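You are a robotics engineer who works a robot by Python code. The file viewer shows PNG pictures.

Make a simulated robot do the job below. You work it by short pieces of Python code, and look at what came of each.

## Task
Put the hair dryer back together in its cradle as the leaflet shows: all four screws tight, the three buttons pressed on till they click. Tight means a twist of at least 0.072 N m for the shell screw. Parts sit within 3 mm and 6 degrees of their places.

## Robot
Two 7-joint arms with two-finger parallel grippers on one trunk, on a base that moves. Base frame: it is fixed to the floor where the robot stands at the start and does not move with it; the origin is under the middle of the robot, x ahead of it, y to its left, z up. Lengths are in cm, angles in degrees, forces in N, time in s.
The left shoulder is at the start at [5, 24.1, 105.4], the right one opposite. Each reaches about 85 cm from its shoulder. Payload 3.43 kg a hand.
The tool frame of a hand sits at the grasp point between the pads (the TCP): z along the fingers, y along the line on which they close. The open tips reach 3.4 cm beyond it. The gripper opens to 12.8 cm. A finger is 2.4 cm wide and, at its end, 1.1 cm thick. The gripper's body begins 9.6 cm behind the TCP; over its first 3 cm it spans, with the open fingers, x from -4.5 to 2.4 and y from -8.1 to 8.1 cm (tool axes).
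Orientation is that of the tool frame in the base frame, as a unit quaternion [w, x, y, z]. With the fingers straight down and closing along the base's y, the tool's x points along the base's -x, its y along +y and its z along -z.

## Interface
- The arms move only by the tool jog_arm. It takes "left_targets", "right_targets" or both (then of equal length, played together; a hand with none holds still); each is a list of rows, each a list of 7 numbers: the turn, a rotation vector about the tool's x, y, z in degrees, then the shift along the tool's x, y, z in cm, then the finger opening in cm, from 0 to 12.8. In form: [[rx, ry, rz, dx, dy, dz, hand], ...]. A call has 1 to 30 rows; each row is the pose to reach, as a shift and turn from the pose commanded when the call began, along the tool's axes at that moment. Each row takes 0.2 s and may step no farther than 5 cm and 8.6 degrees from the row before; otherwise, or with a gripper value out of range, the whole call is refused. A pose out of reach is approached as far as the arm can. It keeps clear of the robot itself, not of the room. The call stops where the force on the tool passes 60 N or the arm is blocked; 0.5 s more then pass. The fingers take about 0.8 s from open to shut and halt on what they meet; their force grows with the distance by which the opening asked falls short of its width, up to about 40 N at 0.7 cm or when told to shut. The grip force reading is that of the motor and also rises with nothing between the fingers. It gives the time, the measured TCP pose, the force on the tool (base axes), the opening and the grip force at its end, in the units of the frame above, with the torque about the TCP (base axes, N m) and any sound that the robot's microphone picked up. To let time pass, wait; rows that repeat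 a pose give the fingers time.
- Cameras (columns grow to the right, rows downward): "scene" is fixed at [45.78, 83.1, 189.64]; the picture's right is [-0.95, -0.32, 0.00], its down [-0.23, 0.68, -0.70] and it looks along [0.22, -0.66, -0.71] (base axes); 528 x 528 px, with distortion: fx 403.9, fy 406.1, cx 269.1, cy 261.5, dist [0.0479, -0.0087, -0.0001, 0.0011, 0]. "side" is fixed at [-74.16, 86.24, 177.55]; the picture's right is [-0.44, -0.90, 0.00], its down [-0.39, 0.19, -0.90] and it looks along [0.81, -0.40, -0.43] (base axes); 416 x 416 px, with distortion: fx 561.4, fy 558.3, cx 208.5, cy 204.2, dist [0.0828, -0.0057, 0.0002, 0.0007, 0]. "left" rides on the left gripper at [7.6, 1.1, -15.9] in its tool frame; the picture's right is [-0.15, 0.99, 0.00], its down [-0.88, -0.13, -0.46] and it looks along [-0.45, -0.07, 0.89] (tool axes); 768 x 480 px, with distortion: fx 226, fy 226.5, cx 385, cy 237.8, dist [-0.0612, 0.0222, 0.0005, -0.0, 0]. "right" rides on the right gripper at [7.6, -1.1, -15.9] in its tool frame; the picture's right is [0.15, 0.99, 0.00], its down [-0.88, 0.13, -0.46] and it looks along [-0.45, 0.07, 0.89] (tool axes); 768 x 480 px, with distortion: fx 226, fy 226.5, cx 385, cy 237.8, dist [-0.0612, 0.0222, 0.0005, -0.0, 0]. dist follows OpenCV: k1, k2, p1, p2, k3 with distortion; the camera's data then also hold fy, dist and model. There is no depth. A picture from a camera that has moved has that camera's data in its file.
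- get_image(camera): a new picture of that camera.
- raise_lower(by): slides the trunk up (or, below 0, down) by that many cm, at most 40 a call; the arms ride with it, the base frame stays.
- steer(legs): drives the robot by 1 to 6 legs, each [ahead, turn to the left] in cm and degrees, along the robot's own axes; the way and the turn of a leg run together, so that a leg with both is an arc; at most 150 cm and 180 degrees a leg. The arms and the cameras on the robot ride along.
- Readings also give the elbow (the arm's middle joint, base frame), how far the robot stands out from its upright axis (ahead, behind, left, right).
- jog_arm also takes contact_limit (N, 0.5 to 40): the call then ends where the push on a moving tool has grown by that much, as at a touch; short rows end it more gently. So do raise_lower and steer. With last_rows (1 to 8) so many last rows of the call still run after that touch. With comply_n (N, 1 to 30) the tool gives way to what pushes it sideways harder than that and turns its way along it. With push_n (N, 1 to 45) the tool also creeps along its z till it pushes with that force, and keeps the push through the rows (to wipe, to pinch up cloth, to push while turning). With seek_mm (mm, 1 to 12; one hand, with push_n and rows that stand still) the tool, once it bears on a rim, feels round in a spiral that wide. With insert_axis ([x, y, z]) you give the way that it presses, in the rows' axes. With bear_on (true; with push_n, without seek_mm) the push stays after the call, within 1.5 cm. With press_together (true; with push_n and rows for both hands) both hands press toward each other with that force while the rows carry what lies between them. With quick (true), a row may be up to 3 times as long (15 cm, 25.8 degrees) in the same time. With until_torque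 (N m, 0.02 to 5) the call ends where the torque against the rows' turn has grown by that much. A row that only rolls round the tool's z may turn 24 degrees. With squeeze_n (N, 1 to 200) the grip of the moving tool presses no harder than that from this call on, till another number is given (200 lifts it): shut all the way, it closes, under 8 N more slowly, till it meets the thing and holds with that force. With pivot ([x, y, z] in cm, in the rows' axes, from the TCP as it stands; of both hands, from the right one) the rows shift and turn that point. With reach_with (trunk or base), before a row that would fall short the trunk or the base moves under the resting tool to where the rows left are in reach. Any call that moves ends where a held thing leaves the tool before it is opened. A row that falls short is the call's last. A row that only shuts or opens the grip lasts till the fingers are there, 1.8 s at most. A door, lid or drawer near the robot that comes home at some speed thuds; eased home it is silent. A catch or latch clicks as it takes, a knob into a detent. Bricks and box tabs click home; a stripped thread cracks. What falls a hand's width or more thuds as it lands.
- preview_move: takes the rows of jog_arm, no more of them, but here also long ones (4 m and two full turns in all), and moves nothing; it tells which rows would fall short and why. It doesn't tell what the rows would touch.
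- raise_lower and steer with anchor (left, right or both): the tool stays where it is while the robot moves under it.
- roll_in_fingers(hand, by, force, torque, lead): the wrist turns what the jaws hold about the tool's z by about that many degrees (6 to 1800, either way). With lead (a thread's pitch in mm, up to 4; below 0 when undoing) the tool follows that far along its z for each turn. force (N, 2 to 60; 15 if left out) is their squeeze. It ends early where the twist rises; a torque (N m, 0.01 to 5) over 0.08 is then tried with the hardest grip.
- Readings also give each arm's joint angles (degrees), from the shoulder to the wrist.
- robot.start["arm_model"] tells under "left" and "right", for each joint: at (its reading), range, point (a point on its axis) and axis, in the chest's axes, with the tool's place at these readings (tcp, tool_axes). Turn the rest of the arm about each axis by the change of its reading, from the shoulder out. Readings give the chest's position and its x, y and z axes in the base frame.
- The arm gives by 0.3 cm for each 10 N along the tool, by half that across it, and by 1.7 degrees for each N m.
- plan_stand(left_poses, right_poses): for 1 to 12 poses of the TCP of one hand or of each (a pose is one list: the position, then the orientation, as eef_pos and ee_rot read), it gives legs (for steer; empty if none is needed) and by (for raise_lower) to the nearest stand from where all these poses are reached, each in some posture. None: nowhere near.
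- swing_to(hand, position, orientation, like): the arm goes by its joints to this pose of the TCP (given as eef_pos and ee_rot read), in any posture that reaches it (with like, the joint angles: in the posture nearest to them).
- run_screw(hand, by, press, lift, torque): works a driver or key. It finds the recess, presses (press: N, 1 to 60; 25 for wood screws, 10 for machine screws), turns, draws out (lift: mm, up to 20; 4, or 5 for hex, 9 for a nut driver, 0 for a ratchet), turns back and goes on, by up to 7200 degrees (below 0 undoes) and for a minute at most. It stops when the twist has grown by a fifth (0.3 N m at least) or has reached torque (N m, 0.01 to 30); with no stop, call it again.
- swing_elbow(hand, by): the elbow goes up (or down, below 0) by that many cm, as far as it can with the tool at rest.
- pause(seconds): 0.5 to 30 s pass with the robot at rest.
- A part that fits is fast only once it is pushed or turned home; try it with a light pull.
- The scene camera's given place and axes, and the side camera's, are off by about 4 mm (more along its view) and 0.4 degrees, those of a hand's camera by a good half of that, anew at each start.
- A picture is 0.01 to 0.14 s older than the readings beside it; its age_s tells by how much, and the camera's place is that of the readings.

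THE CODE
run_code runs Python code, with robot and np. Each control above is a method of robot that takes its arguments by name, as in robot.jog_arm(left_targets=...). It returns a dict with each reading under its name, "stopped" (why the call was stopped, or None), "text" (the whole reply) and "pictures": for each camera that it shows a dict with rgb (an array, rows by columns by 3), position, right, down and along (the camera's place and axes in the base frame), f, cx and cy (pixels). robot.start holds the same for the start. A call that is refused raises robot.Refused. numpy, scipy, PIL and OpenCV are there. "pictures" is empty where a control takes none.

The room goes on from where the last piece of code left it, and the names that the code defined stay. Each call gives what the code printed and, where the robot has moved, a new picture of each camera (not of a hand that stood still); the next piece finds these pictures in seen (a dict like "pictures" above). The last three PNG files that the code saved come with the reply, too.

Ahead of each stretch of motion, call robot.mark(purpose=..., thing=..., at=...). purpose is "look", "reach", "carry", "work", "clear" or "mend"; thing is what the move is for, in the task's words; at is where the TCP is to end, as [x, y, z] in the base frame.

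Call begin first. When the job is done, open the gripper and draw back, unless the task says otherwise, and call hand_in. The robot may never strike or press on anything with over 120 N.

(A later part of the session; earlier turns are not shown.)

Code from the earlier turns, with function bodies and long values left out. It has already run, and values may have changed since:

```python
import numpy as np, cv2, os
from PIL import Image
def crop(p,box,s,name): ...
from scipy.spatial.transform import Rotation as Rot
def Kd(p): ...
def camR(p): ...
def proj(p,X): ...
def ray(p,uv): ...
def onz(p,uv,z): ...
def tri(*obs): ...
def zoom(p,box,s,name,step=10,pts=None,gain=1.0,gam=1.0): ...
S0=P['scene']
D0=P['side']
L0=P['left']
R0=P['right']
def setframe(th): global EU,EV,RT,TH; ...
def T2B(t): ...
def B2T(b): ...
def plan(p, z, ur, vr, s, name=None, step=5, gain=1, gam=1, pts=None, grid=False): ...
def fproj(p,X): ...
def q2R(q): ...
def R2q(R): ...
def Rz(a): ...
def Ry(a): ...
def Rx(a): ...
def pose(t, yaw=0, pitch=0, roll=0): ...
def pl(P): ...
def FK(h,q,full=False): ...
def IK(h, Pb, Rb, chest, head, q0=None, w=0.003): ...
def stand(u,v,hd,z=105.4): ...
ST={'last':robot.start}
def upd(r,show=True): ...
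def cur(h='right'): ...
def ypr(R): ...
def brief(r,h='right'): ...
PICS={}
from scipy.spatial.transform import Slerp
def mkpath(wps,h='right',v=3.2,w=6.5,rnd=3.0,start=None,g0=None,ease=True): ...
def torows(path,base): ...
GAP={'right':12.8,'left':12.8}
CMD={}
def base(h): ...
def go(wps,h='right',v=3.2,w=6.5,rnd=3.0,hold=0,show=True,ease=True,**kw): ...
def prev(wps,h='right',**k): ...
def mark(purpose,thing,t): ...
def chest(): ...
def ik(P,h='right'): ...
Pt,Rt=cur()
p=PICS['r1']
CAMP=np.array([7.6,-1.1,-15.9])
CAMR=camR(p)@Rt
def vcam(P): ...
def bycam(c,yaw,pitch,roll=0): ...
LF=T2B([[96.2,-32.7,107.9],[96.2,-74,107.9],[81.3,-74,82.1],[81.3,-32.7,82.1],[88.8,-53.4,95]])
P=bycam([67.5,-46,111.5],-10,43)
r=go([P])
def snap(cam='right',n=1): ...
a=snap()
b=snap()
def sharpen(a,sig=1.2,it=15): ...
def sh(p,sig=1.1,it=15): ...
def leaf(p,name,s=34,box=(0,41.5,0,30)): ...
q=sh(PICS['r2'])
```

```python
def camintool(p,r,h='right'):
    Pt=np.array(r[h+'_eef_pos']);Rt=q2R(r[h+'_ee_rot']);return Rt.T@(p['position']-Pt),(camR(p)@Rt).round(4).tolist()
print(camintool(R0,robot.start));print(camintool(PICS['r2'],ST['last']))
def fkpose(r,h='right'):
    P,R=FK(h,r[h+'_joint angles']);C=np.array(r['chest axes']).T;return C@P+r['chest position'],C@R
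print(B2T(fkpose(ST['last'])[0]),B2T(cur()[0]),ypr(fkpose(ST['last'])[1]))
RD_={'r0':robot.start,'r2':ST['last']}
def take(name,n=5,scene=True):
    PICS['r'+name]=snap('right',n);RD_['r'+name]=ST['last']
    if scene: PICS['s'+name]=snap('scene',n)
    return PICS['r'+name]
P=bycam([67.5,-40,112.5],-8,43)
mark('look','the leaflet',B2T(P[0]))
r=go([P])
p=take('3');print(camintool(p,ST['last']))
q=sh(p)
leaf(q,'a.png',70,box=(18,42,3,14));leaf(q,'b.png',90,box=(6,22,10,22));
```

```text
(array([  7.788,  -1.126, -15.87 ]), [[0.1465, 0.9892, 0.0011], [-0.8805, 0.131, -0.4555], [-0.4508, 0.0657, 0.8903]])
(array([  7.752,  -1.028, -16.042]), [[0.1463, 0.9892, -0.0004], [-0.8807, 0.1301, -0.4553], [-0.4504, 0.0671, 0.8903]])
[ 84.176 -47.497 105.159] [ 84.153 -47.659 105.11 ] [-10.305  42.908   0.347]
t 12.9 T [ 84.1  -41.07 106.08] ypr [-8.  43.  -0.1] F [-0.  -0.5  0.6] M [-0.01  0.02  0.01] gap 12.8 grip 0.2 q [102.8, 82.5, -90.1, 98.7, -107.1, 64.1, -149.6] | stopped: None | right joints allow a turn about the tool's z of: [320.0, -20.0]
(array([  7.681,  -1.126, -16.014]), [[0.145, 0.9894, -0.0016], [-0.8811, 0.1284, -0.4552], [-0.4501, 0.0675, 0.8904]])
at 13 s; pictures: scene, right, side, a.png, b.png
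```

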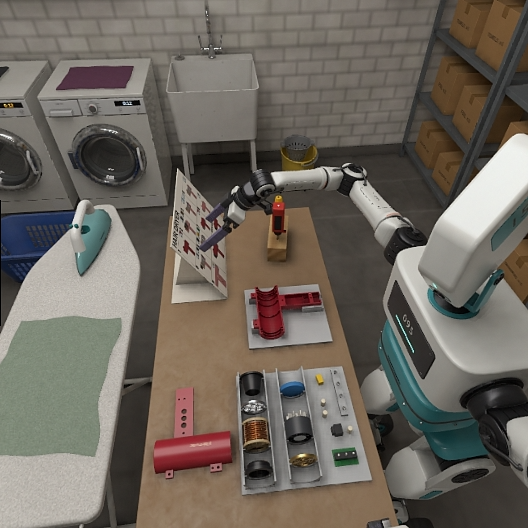

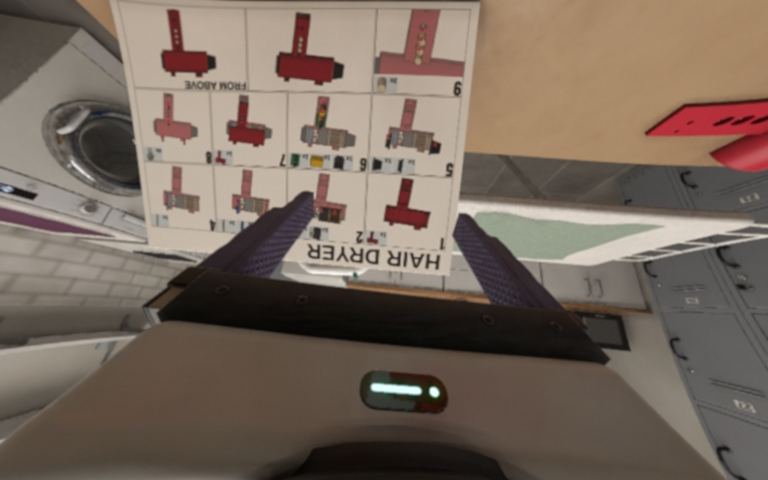

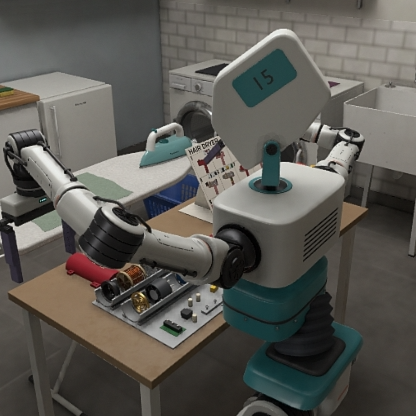

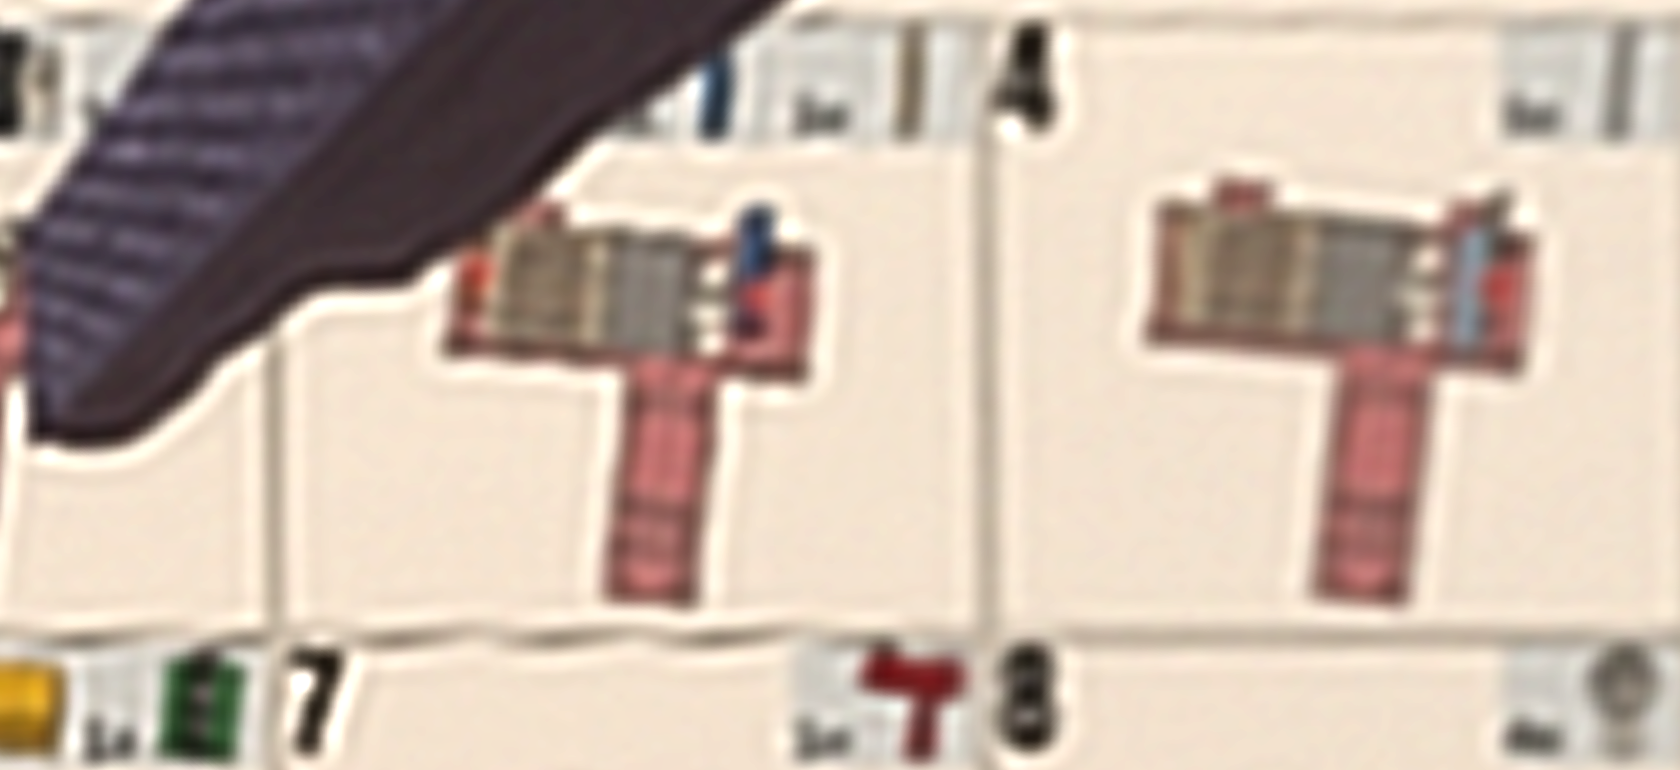

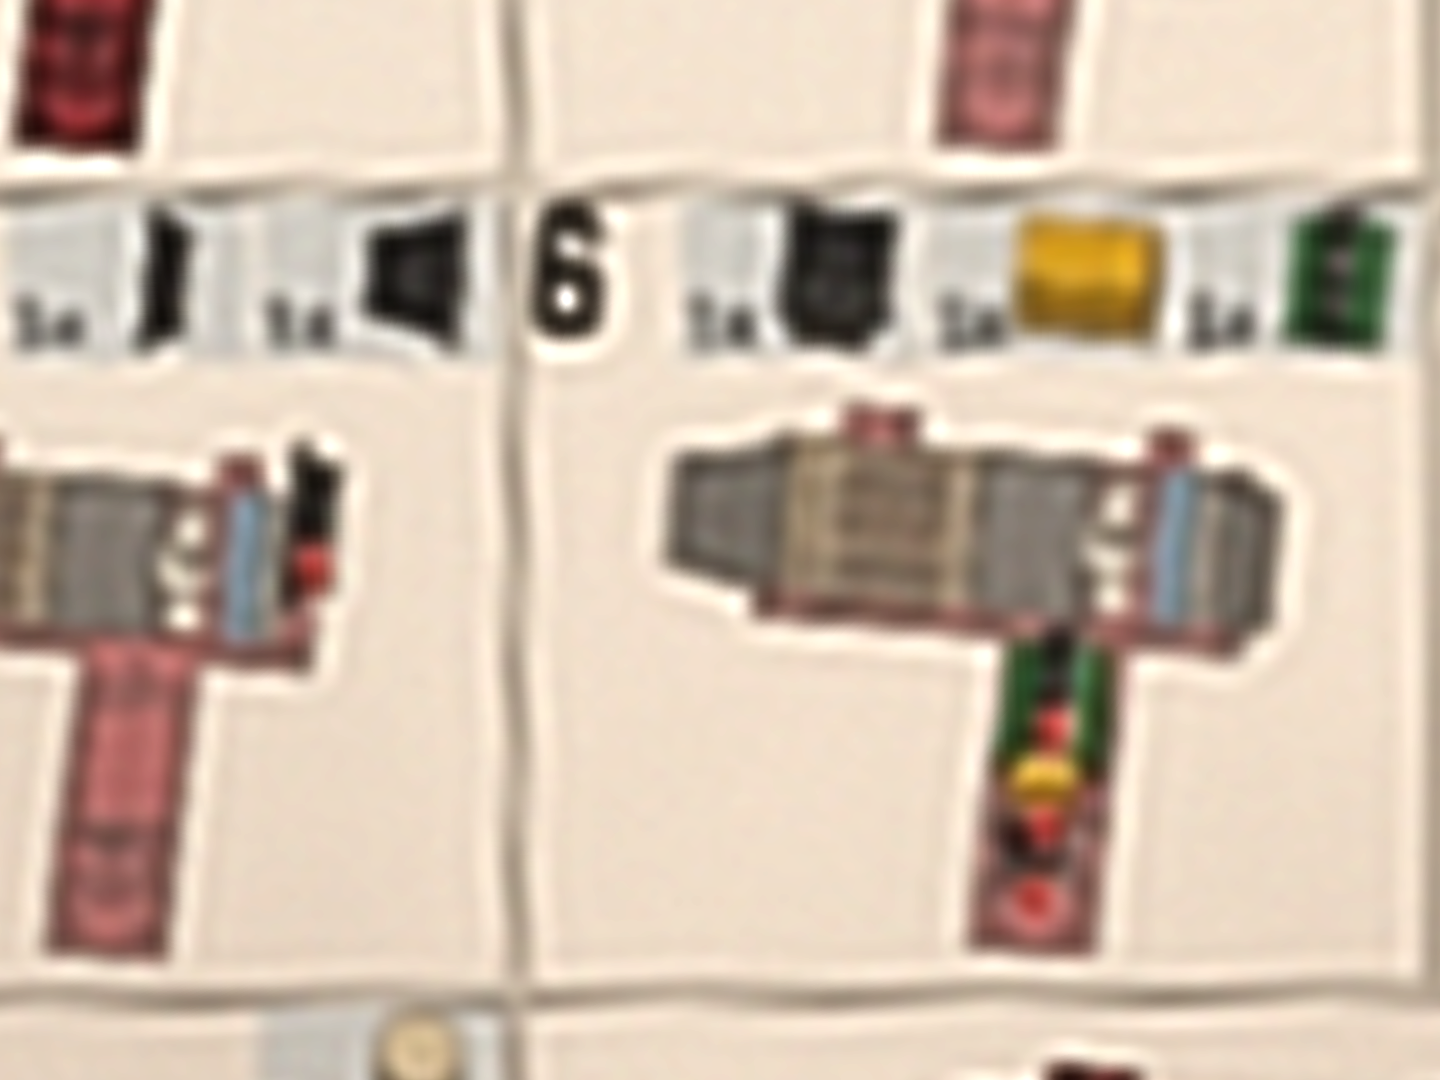

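```python
zoom(sh(PICS['r1']),(125,60,285,225),7,'a.png',10)
zoom(PICS['s3'],(235,275,345,355),11,'b.png',10)
zoom(sh(PICS['r1']),(295,95,465,275),7,'c.png',10)
```

```text
at 13 s; pictures: a.png, b.png, c.png
```

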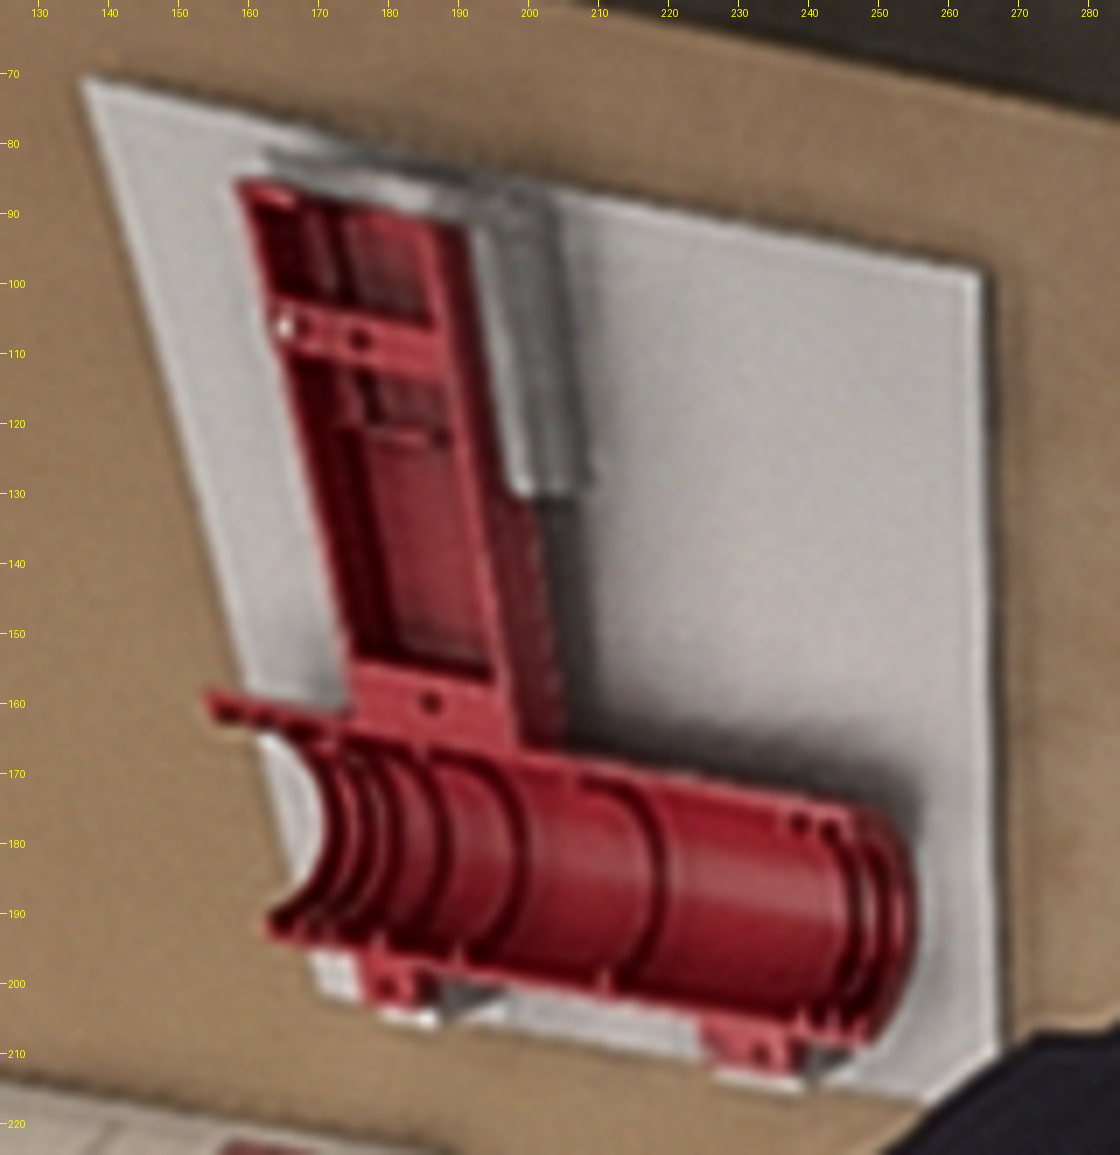

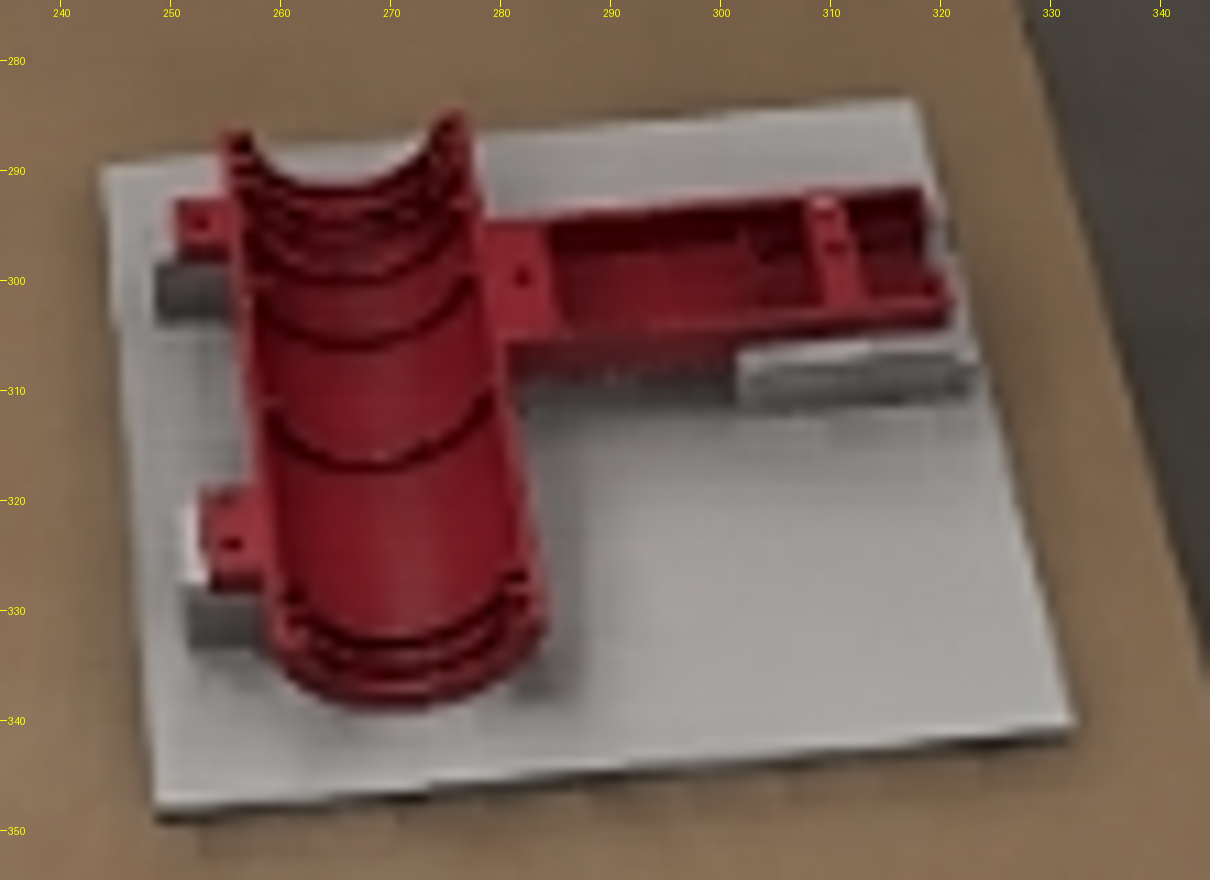

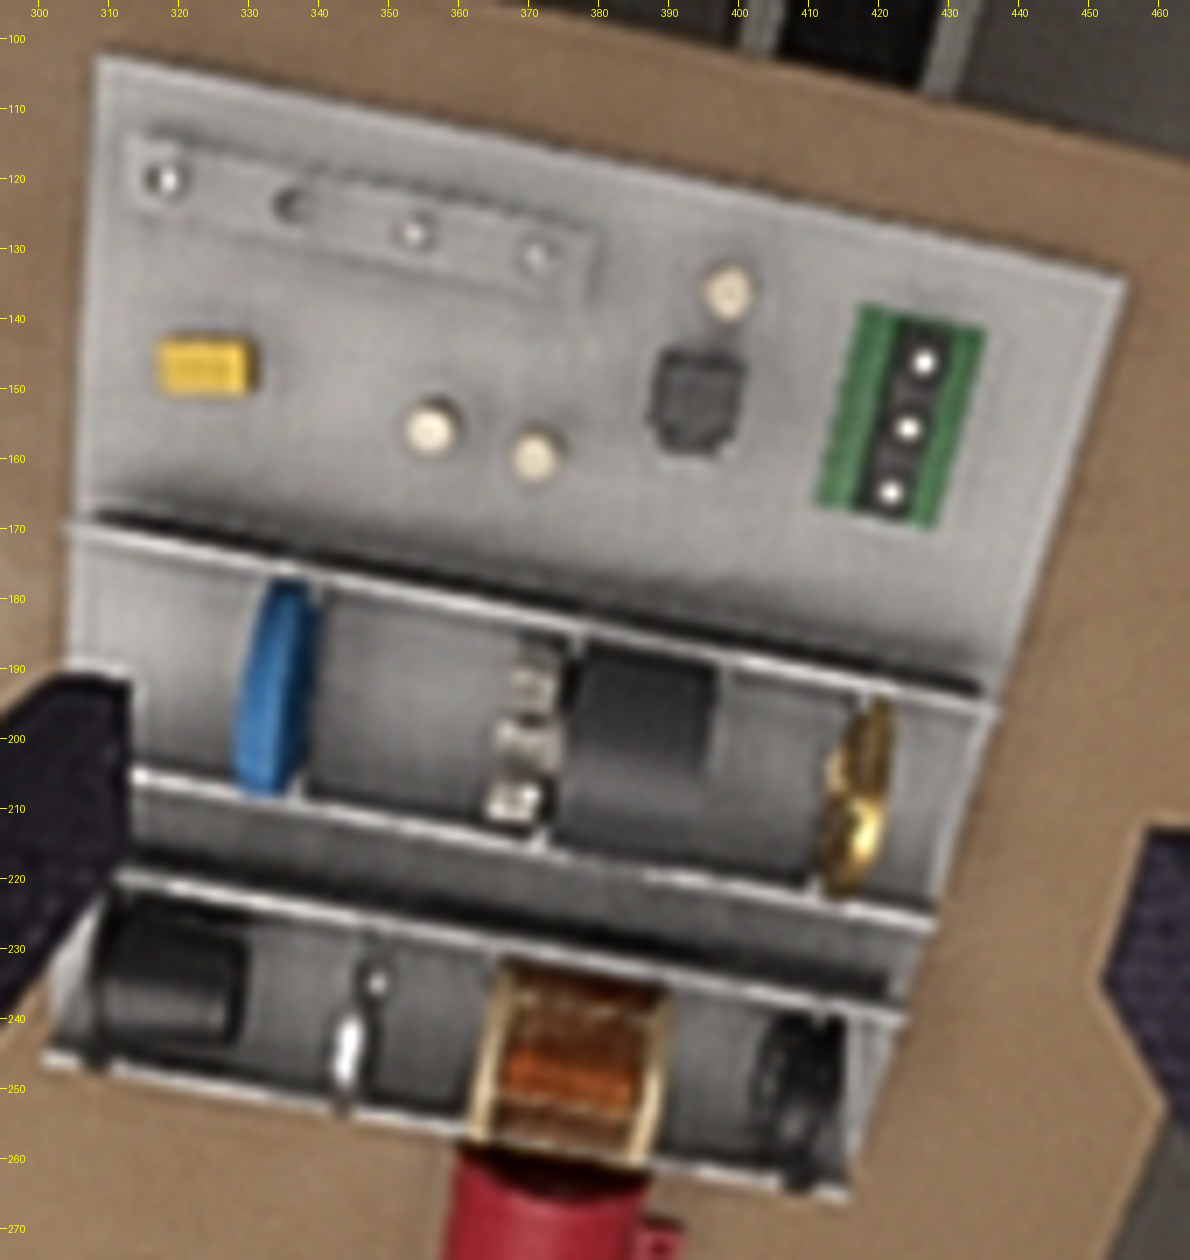

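```python
def triT(*obs):
    X,e=tri(*obs);return B2T(X).round(2),e
r1=PICS['r1'];s3=PICS['s3']
print('h mid',triT((r1,(186,160)),(s3,(282,299.5)),(D0,(248.5,235))))
print('h end',triT((r1,(176,108)),(s3,(310.5,297))))
print('h front',triT((r1,(233,210)),(s3,(255.5,324))))
print('h rear',triT((r1,(180,200.5)),(s3,(252.8,294.7))))
print('plate',triT((r1,(264.5,98.5)),(s3,(332,340)),(L0,(238,256.5)),(R0,(392,262))))
print('tray',triT((r1,(455.5,135)),(L0,(385,146)),(R0,(578,210))),triT((r1,(308.5,102.5)),(L0,(262,233.5)),(R0,(428,247))))
P=bycam([56.5,-26,108],-15,12);print(B2T(P[0]),ik(P))
mid=pose([76,-33,103],-12,28)
prev([mid,P])
mark('look','the lower shell in its cradle',B2T(P[0]))
r=go([mid,P]);p=take('4')
zoom(sh(p),(230,20,560,300),4.5,'a.png',20)
```

```text
h mid (array([ 62.83, -26.82,  86.21]), [[-0.5, 3.0], [1.5, -1.1], [-0.4, 1.6]])
h end (array([ 53.2 , -29.25,  82.94]), [[0.6, 0.1], [-0.0, -0.2]])
h front (array([ 72.73, -19.61,  83.54]), [[0.3, -0.0], [-0.0, -0.2]])
h rear (array([ 72.69, -31.65,  83.7 ]), [[0.8, 0.0], [0.0, -0.4]])
plate (array([ 48.56, -12.68,  80.95]), [[1.1, 1.9], [1.7, 0.4], [0.6, -0.3], [-1.9, 1.6]])
tray (array([47.2 , 26.76, 80.9 ]), [[0.1, -0.0], [-0.0, -1.8], [-0.9, 1.4]]) (array([47.34, -4.09, 80.59]), [[0.6, 0.1], [-0.3, -1.4], [-0.7, 1.6]])
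[ 67.158 -27.717  94.028] (array([  98.,   81.,  -96.,  125.,  -98.,   86., -118.]), np.float64(0.0))
10 every row is in reach
t 15.3 T [ 67.13 -27.74  93.96] ypr [-14.9  12.3  -0.2] F [-1.   0.  -0.8] M [ 0.01  0.   -0.07] gap 12.8 grip 0.1 q [94.6, 82.0, -91.8, 125.1, -98.6, 86.1, -118.4] | stopped: None | right joints allow a turn about the tool's z of: [290.0, -50.0]
at 15 s; pictures: scene, right, side, a.png
```

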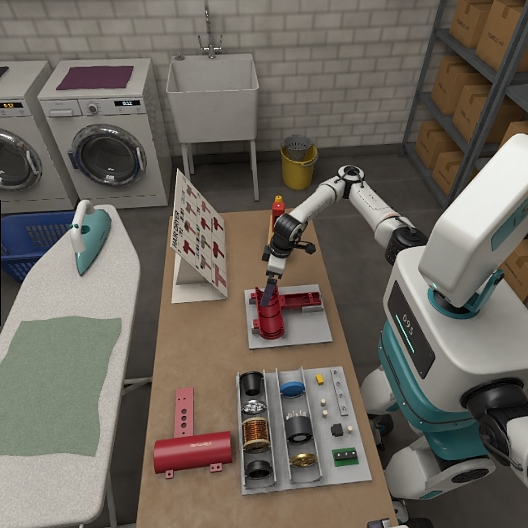

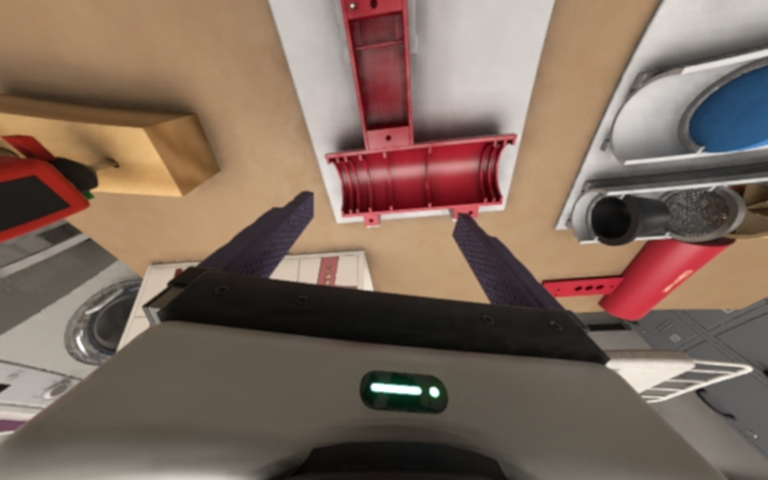

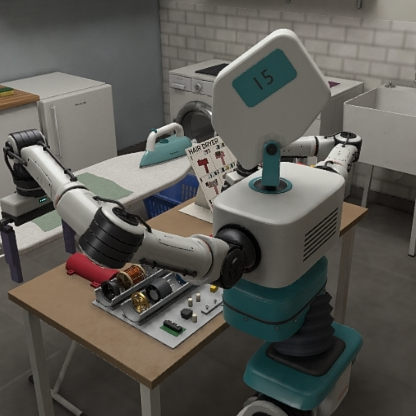

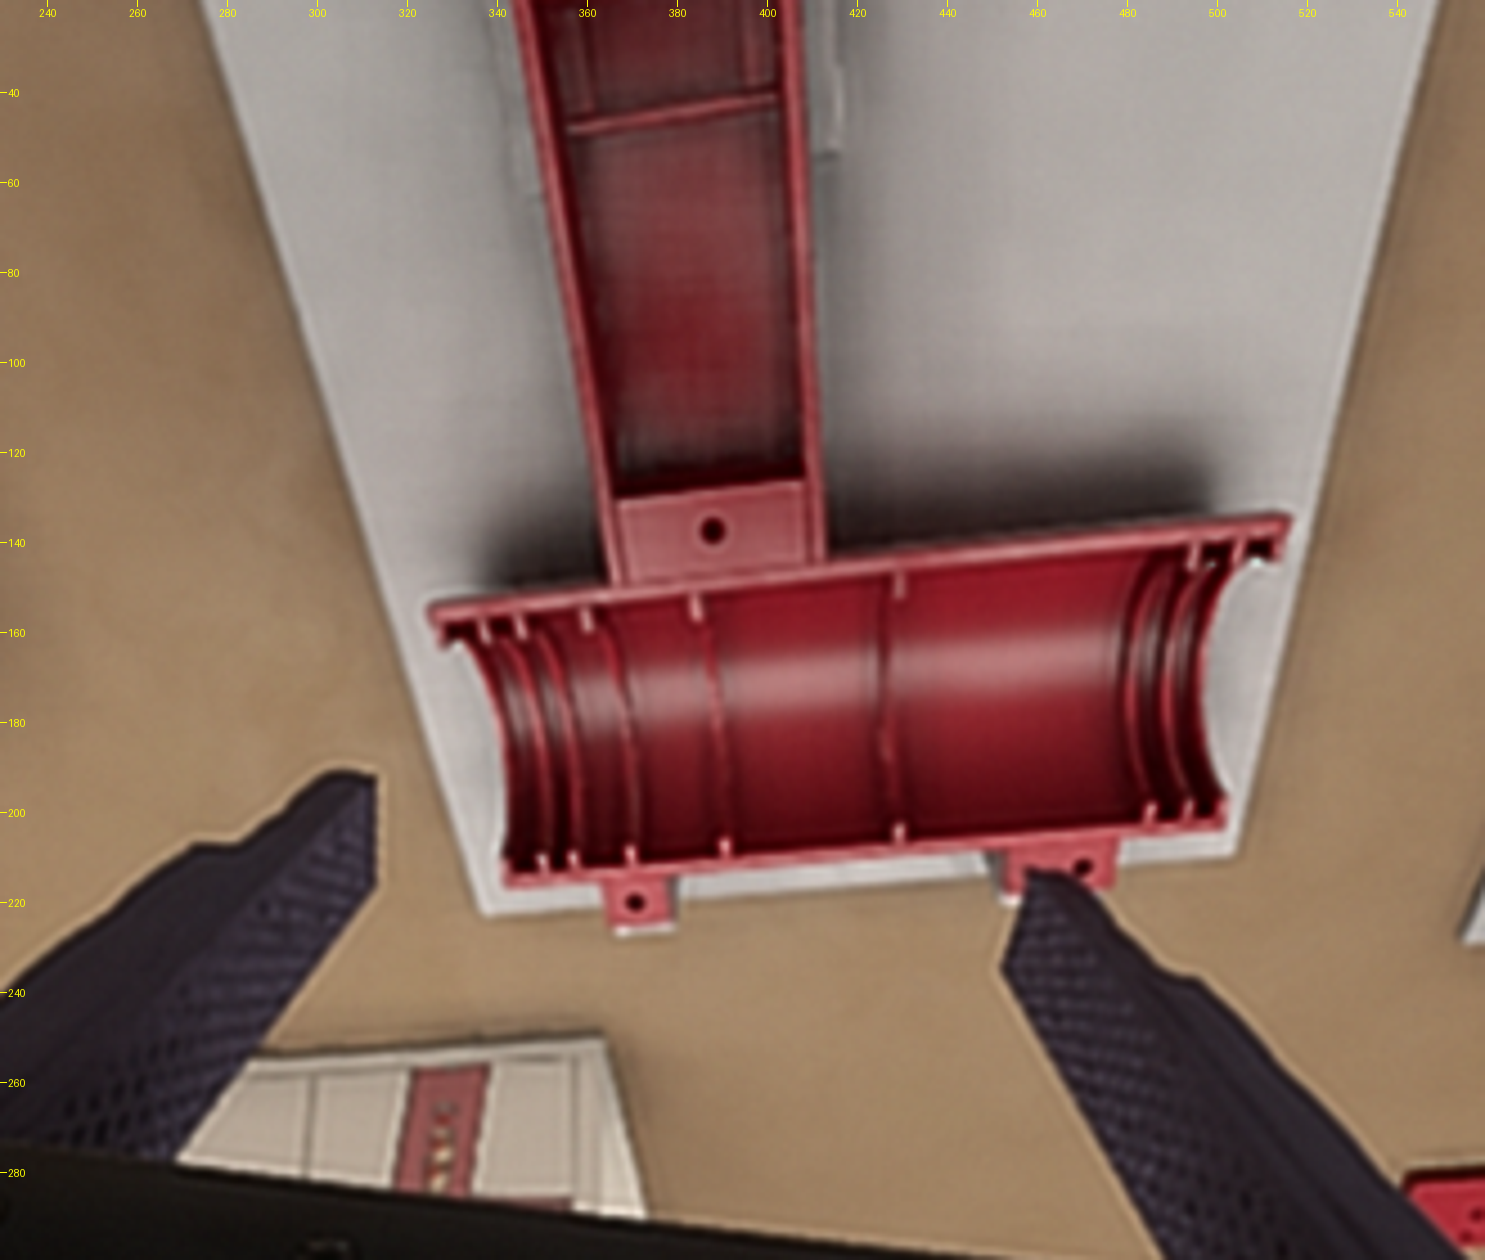

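```python
P=bycam([61,-14,109.5],-80,0);print(B2T(P[0]),ik(P))
mark('reach','the motor with its fan',B2T(P[0]))
r=go([P]);p=take('5')
zoom(sh(p),(230,60,560,300),4.5,'a.png',20)
```

```text
[ 63.403 -21.294  93.6  ] (array([ 95.,  72., -92., 125., -87.,  91., -44.]), np.float64(0.0))
t 18.2 T [ 63.55 -21.27  93.59] ypr [-79.9  -0.1  -0.1] F [-0.1  0.6  0.2] M [-0.01 -0.    0.  ] gap 12.8 grip 0.0 q [92.5, 72.5, -89.7, 125.4, -87.7, 91.8, -44.0] | stopped: None | right joints allow a turn about the tool's z of: [210.0, -120.0]
at 18 s; pictures: scene, right, side, a.png
```

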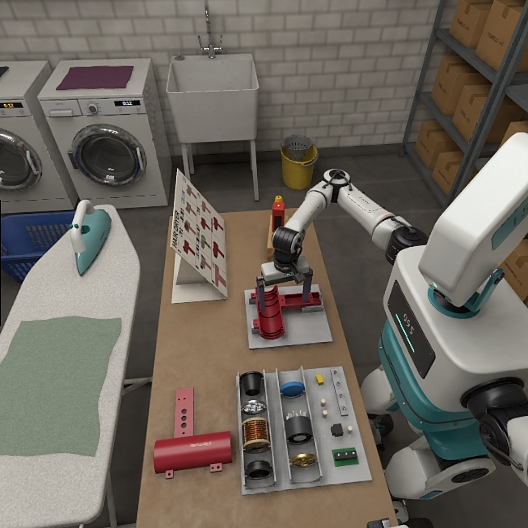

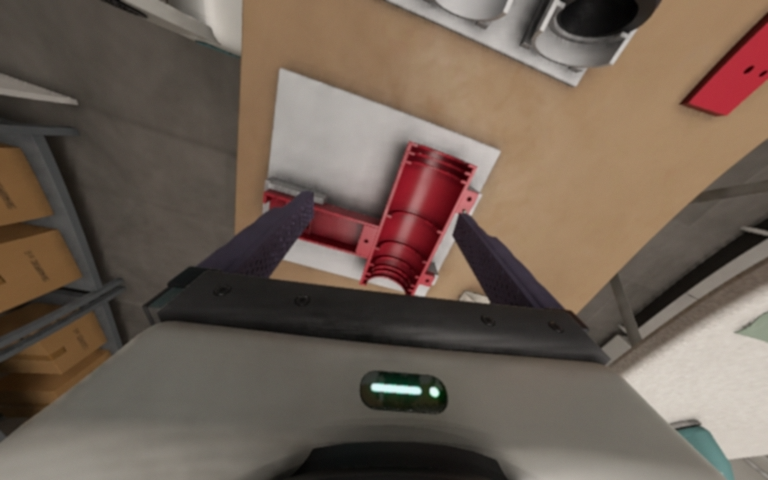

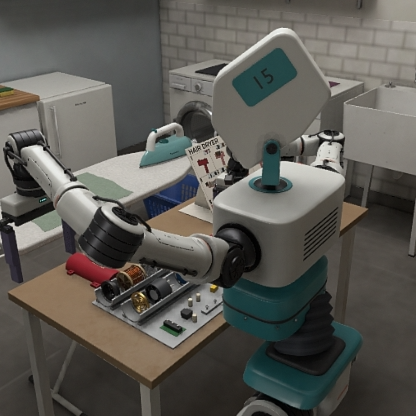

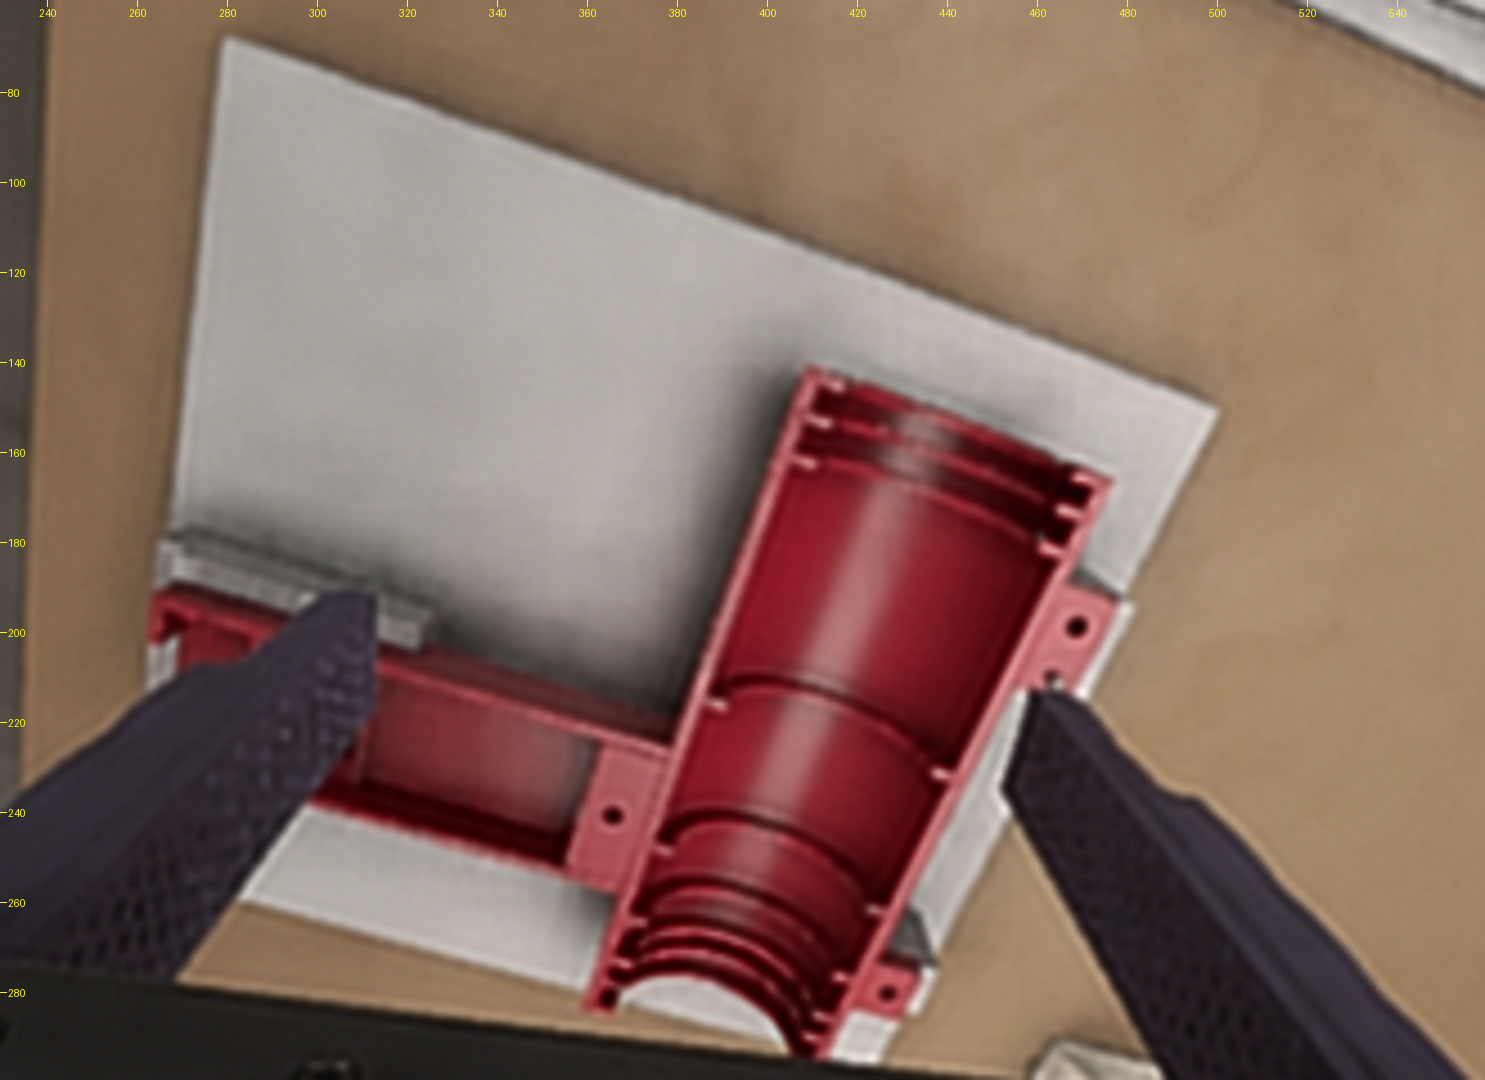

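```python
def blob(p,uv,rad=3,dark=True,ch=None):
    a=p['rgb'].astype(float);g=a.mean(2) if ch is None else a[...,ch]
    u,v=uv
    for it in range(4):
        x0,y0=int(round(u)),int(round(v));R_=int(np.ceil(rad))+1
        w=g[y0-R_:y0+R_+1,x0-R_:x0+R_+1];yy,xx=np.mgrid[y0-R_:y0+R_+1,x0-R_:x0+R_+1]
        d=np.hypot(xx-u,yy-v);m=np.clip(rad+.5-d,0,1)
        ring=(d>rad-1)&(d<rad+1);bg=np.median(w[ring])
        e=(bg-w) if dark else (w-bg);e=np.clip(e-0.25*e[d<rad].max(),0,None)*m
        u,v=(e*xx).sum()/e.sum(),(e*yy).sum()/e.sum()
    return np.array([u,v])
r4=PICS['r4'];r5=PICS['r5']
OBS={}
def ob(name,**kw):
    OBS.setdefault(name,{}).update({k:np.array(v,float) for k,v in kw.items()})
def bl(k,uv,rad=3,dark=True): return blob(PICS[k],uv,rad,dark,0)
ob('hmid',r4=bl('r4',(388,137),4),r5=bl('r5',(365.5,240.5),3.5),r1=bl('r1',(186,160),2.5),s3=bl('s3',(282,299.5),1.8))
ob('hrear',r4=bl('r4',(370.7,220),3.2),r5=bl('r5',(426.7,280),3),r1=bl('r1',(180,200.5),2),s3=bl('s3',(252.8,294.7),1.6))
ob('hfront',r4=bl('r4',(470,212),3),r5=bl('r5',(468.7,198.5),4),r1=bl('r1',(233,210),2),s3=bl('s3',(255.5,324),1.8))
ob('hend',r4=(374.5,3.5),r1=bl('r1',(176,108),2.3),s3=bl('s3',(310.5,297),1.6))
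ob('ribN3',r4=(429.3,149.5),r5=(389,216));ob('ribF3',r4=(429.3,204.5),r5=(438.7,231.3))
ob('ribN4',r4=(384,154.5),r5=(377.5,248.2));ob('ribF4',r4=(390.5,207.7),r5=(423.7,261.5))
ob('ribN2',r4=(495,142.5),r5=(408.3,162));ob('ribF2',r4=(485,200),r5=(462.7,181.3))
ob('ribN1',r4=(505,141.5),r5=(411.7,153));ob('ribF1',r4=(493.5,199.3),r5=(466.5,172.7))
ob('plFL',r4=(504,209.5),r5=(500,150.3),s3=(248.7,347.6))
ob('plNL',r5=(279.3,67.5),r1=(264.5,98.5),s3=(332,340))
for n,o in OBS.items():
    print(n,triT(*[(PICS[k],v) for k,v in o.items() if k[0]=='r']))
print(camintool(r4,RD_['r4'])[0],camintool(r5,RD_['r5'])[0])
P=bycam([63.5,16,110.5],-90,0);print(B2T(P[0]),ik(P))
mark('reach','the motor with its fan',B2T(P[0]))
r=go([P]);p=take('6')
zoom(sh(p),(230,20,580,300),4.5,'a.png',20)
```

```text
hmid (array([ 62.64, -27.26,  85.01]), [[0.2, 1.9], [-2.8, 1.1], [1.6, 0.7]])
hrear (array([ 72.22, -30.47,  84.96]), [[0.3, 1.6], [-2.6, 0.8], [1.5, 0.5]])
hfront (array([ 72.3 , -18.5 ,  85.07]), [[1.6, -0.6], [-2.6, 2.4], [0.8, 1.1]])
hend (array([ 53.  , -27.18,  85.59]), [[-0.4, -1.0], [0.2, 0.3]])
ribN3 (array([ 64.51, -23.24,  84.16]), [[-0.6, 2.0], [-1.3, -1.1]])
ribF3 (array([ 71.11, -23.22,  84.11]), [[-0.4, 1.3], [-0.9, -0.9]])
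ribN4 (array([ 64.59, -27.99,  84.01]), [[-0.5, 1.8], [-1.1, -1.0]])
ribF4 (array([ 71.12, -27.96,  84.07]), [[-0.3, 1.1], [-0.7, -0.8]])
ribN2 (array([ 64.42, -16.63,  84.26]), [[-1.0, 2.3], [-1.6, -1.4]])
ribF2 (array([ 71.05, -16.62,  84.22]), [[-0.5, 1.3], [-1.1, -1.0]])
ribN1 (array([ 64.43, -15.65,  84.27]), [[-1.1, 2.4], [-1.7, -1.5]])
ribF1 (array([ 71.03, -15.63,  84.22]), [[-0.5, 1.2], [-1.0, -0.9]])
plFL (array([ 75.33, -12.06,  80.2 ]), [[-0.4, 1.2], [-1.0, -0.9]])
plNL (array([ 48.54, -12.49,  81.22]), [[-3.3, 1.3], [1.4, 1.8]])
[  7.536  -1.233 -16.009] [  7.677  -1.194 -15.955]
[64.6  8.4 94.6] (array([ 94.,  16., -89., 103., -86.,  91.,   1.]), np.float64(0.0))
t 21.1 T [64.69  8.36 94.73] ypr [-90.   -0.1  -0.2] F [-0.3  0.9 -0.2] M [-0.04  0.02 -0.01] gap 12.8 grip 0.1 q [94.2, 16.0, -89.9, 103.1, -85.6, 90.2, 0.3] | stopped: None | right joints allow a turn about the tool's z of: [170.0, -170.0]
at 21 s; pictures: scene, right, side, a.png
```

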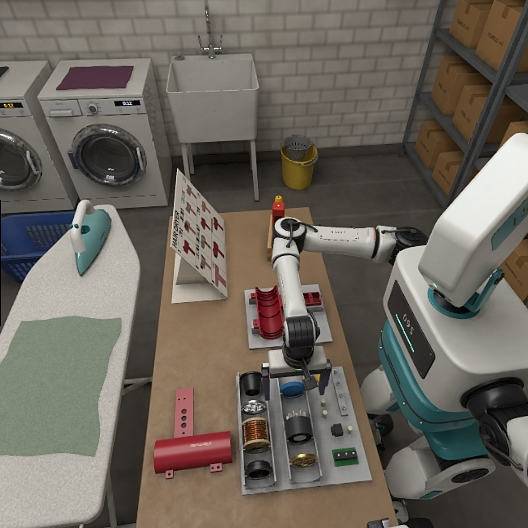

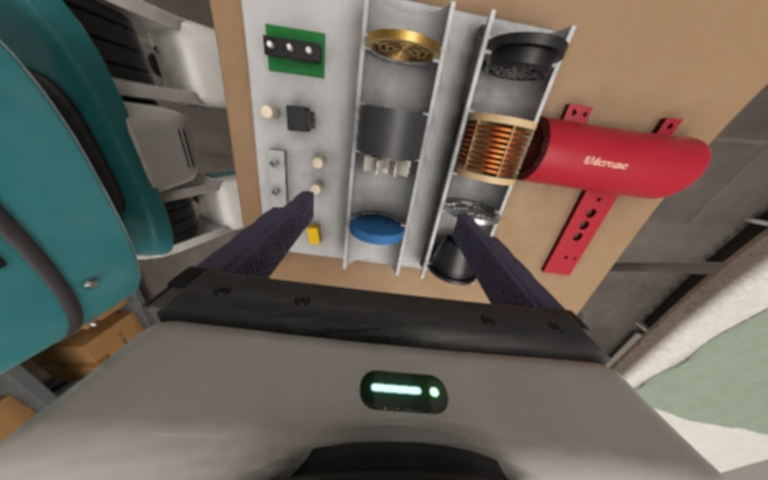

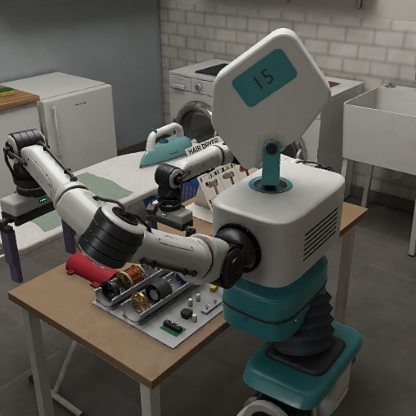

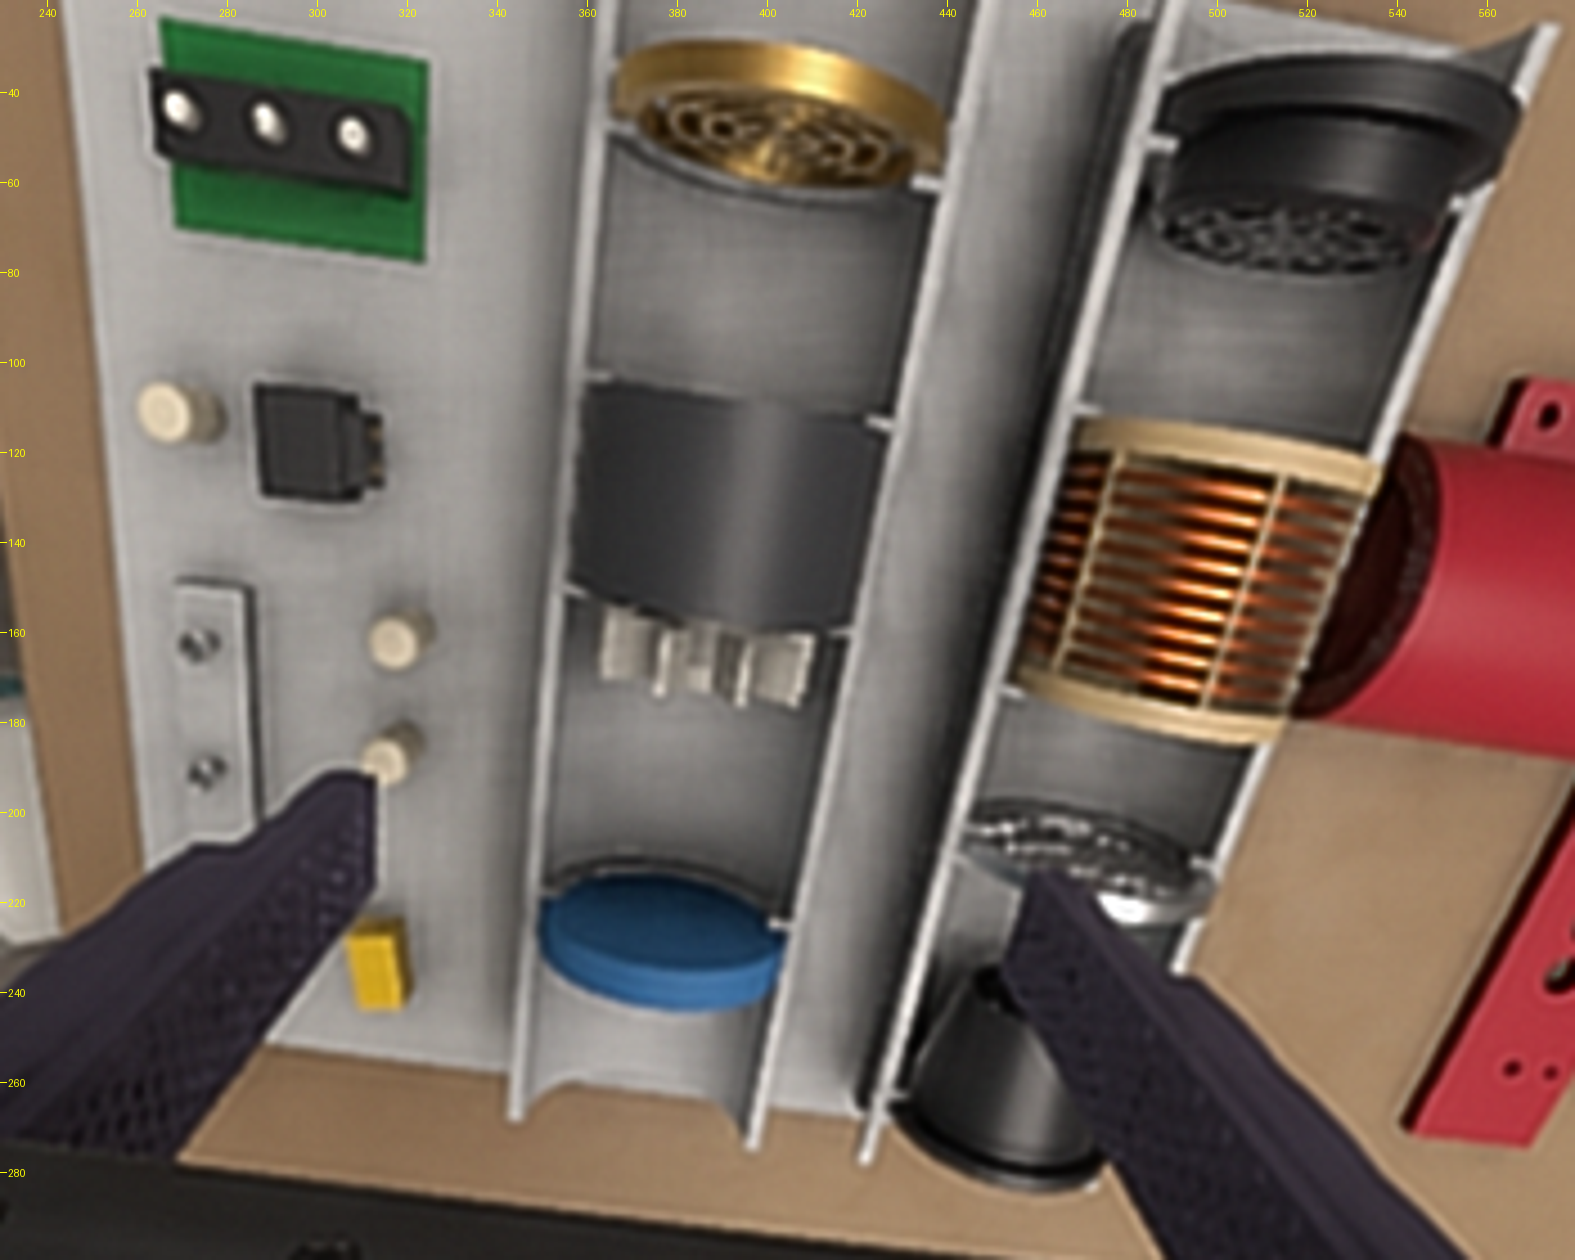

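```python
r6=PICS['r6']
def toolcam():
    d=dict(PICS['r1']);d['position']=np.array([7.6,-1.1,-15.9]);d['right'],d['down'],d['along']=CAMR0;return d
Ms=[np.array(camintool(PICS[k],RD_[k])[1]) for k in RD_];Ps=[camintool(PICS[k],RD_[k])[0] for k in RD_]
print(np.mean(Ps,0),np.std(Ps,0))
U,_,Vt=np.linalg.svd(np.mean(Ms,0));CAMR0=U@Vt;print(CAMR0.round(4).tolist())
tips=np.array([[sx*1.2,sy*6.4,3.4] for sy in(-1,1) for sx in (1,-1)]+[[1.2,-7.5,3.4],[1.2,7.5,3.4]])
tp=proj(toolcam(),tips);print(tp)
a=zoom(sh(r4),(280,175,330,235),12,None,5,pts=tp,gam=.7);b=zoom(sh(r6),(440,195,490,255),12,None,5,pts=tp,gam=.7);c=zoom(sh(r5),(440,195,490,255),12,None,5,pts=tp,gam=.7)
def cat(ims,name,vert=False):
    if vert:
        W=max(i.width for i in ims);o=Image.new('RGB',(W,sum(i.height for i in ims)));y=0
        for i in ims:o.paste(i,(0,y));y+=i.height
    else:
        H=max(i.height for i in ims);o=Image.new('RGB',(sum(i.width for i in ims),H));x=0
        for i in ims:o.paste(i,(x,0));x+=i.width
    if name:o.save(name)
    return o
cat([a,c],'a.png')
zoom(sh(r6),(520,85,720,285),6,'b.png',10)
zoom(PICS['s3'],(145,360,380,500),7,'c.png',10)
```

```text
[  7.683  -1.179 -15.943] [0.079 0.105 0.096]
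[[0.1463, 0.9892, -0.0007], [-0.8806, 0.1299, -0.4558], [-0.4508, 0.0673, 0.8901]]
[[314.554 193.944]
 [314.304 219.027]
 [455.61  213.894]
 [448.559 237.049]
 [302.055 192.254]
 [467.038 215.583]]
at 21 s; pictures: a.png, b.png, c.png
```

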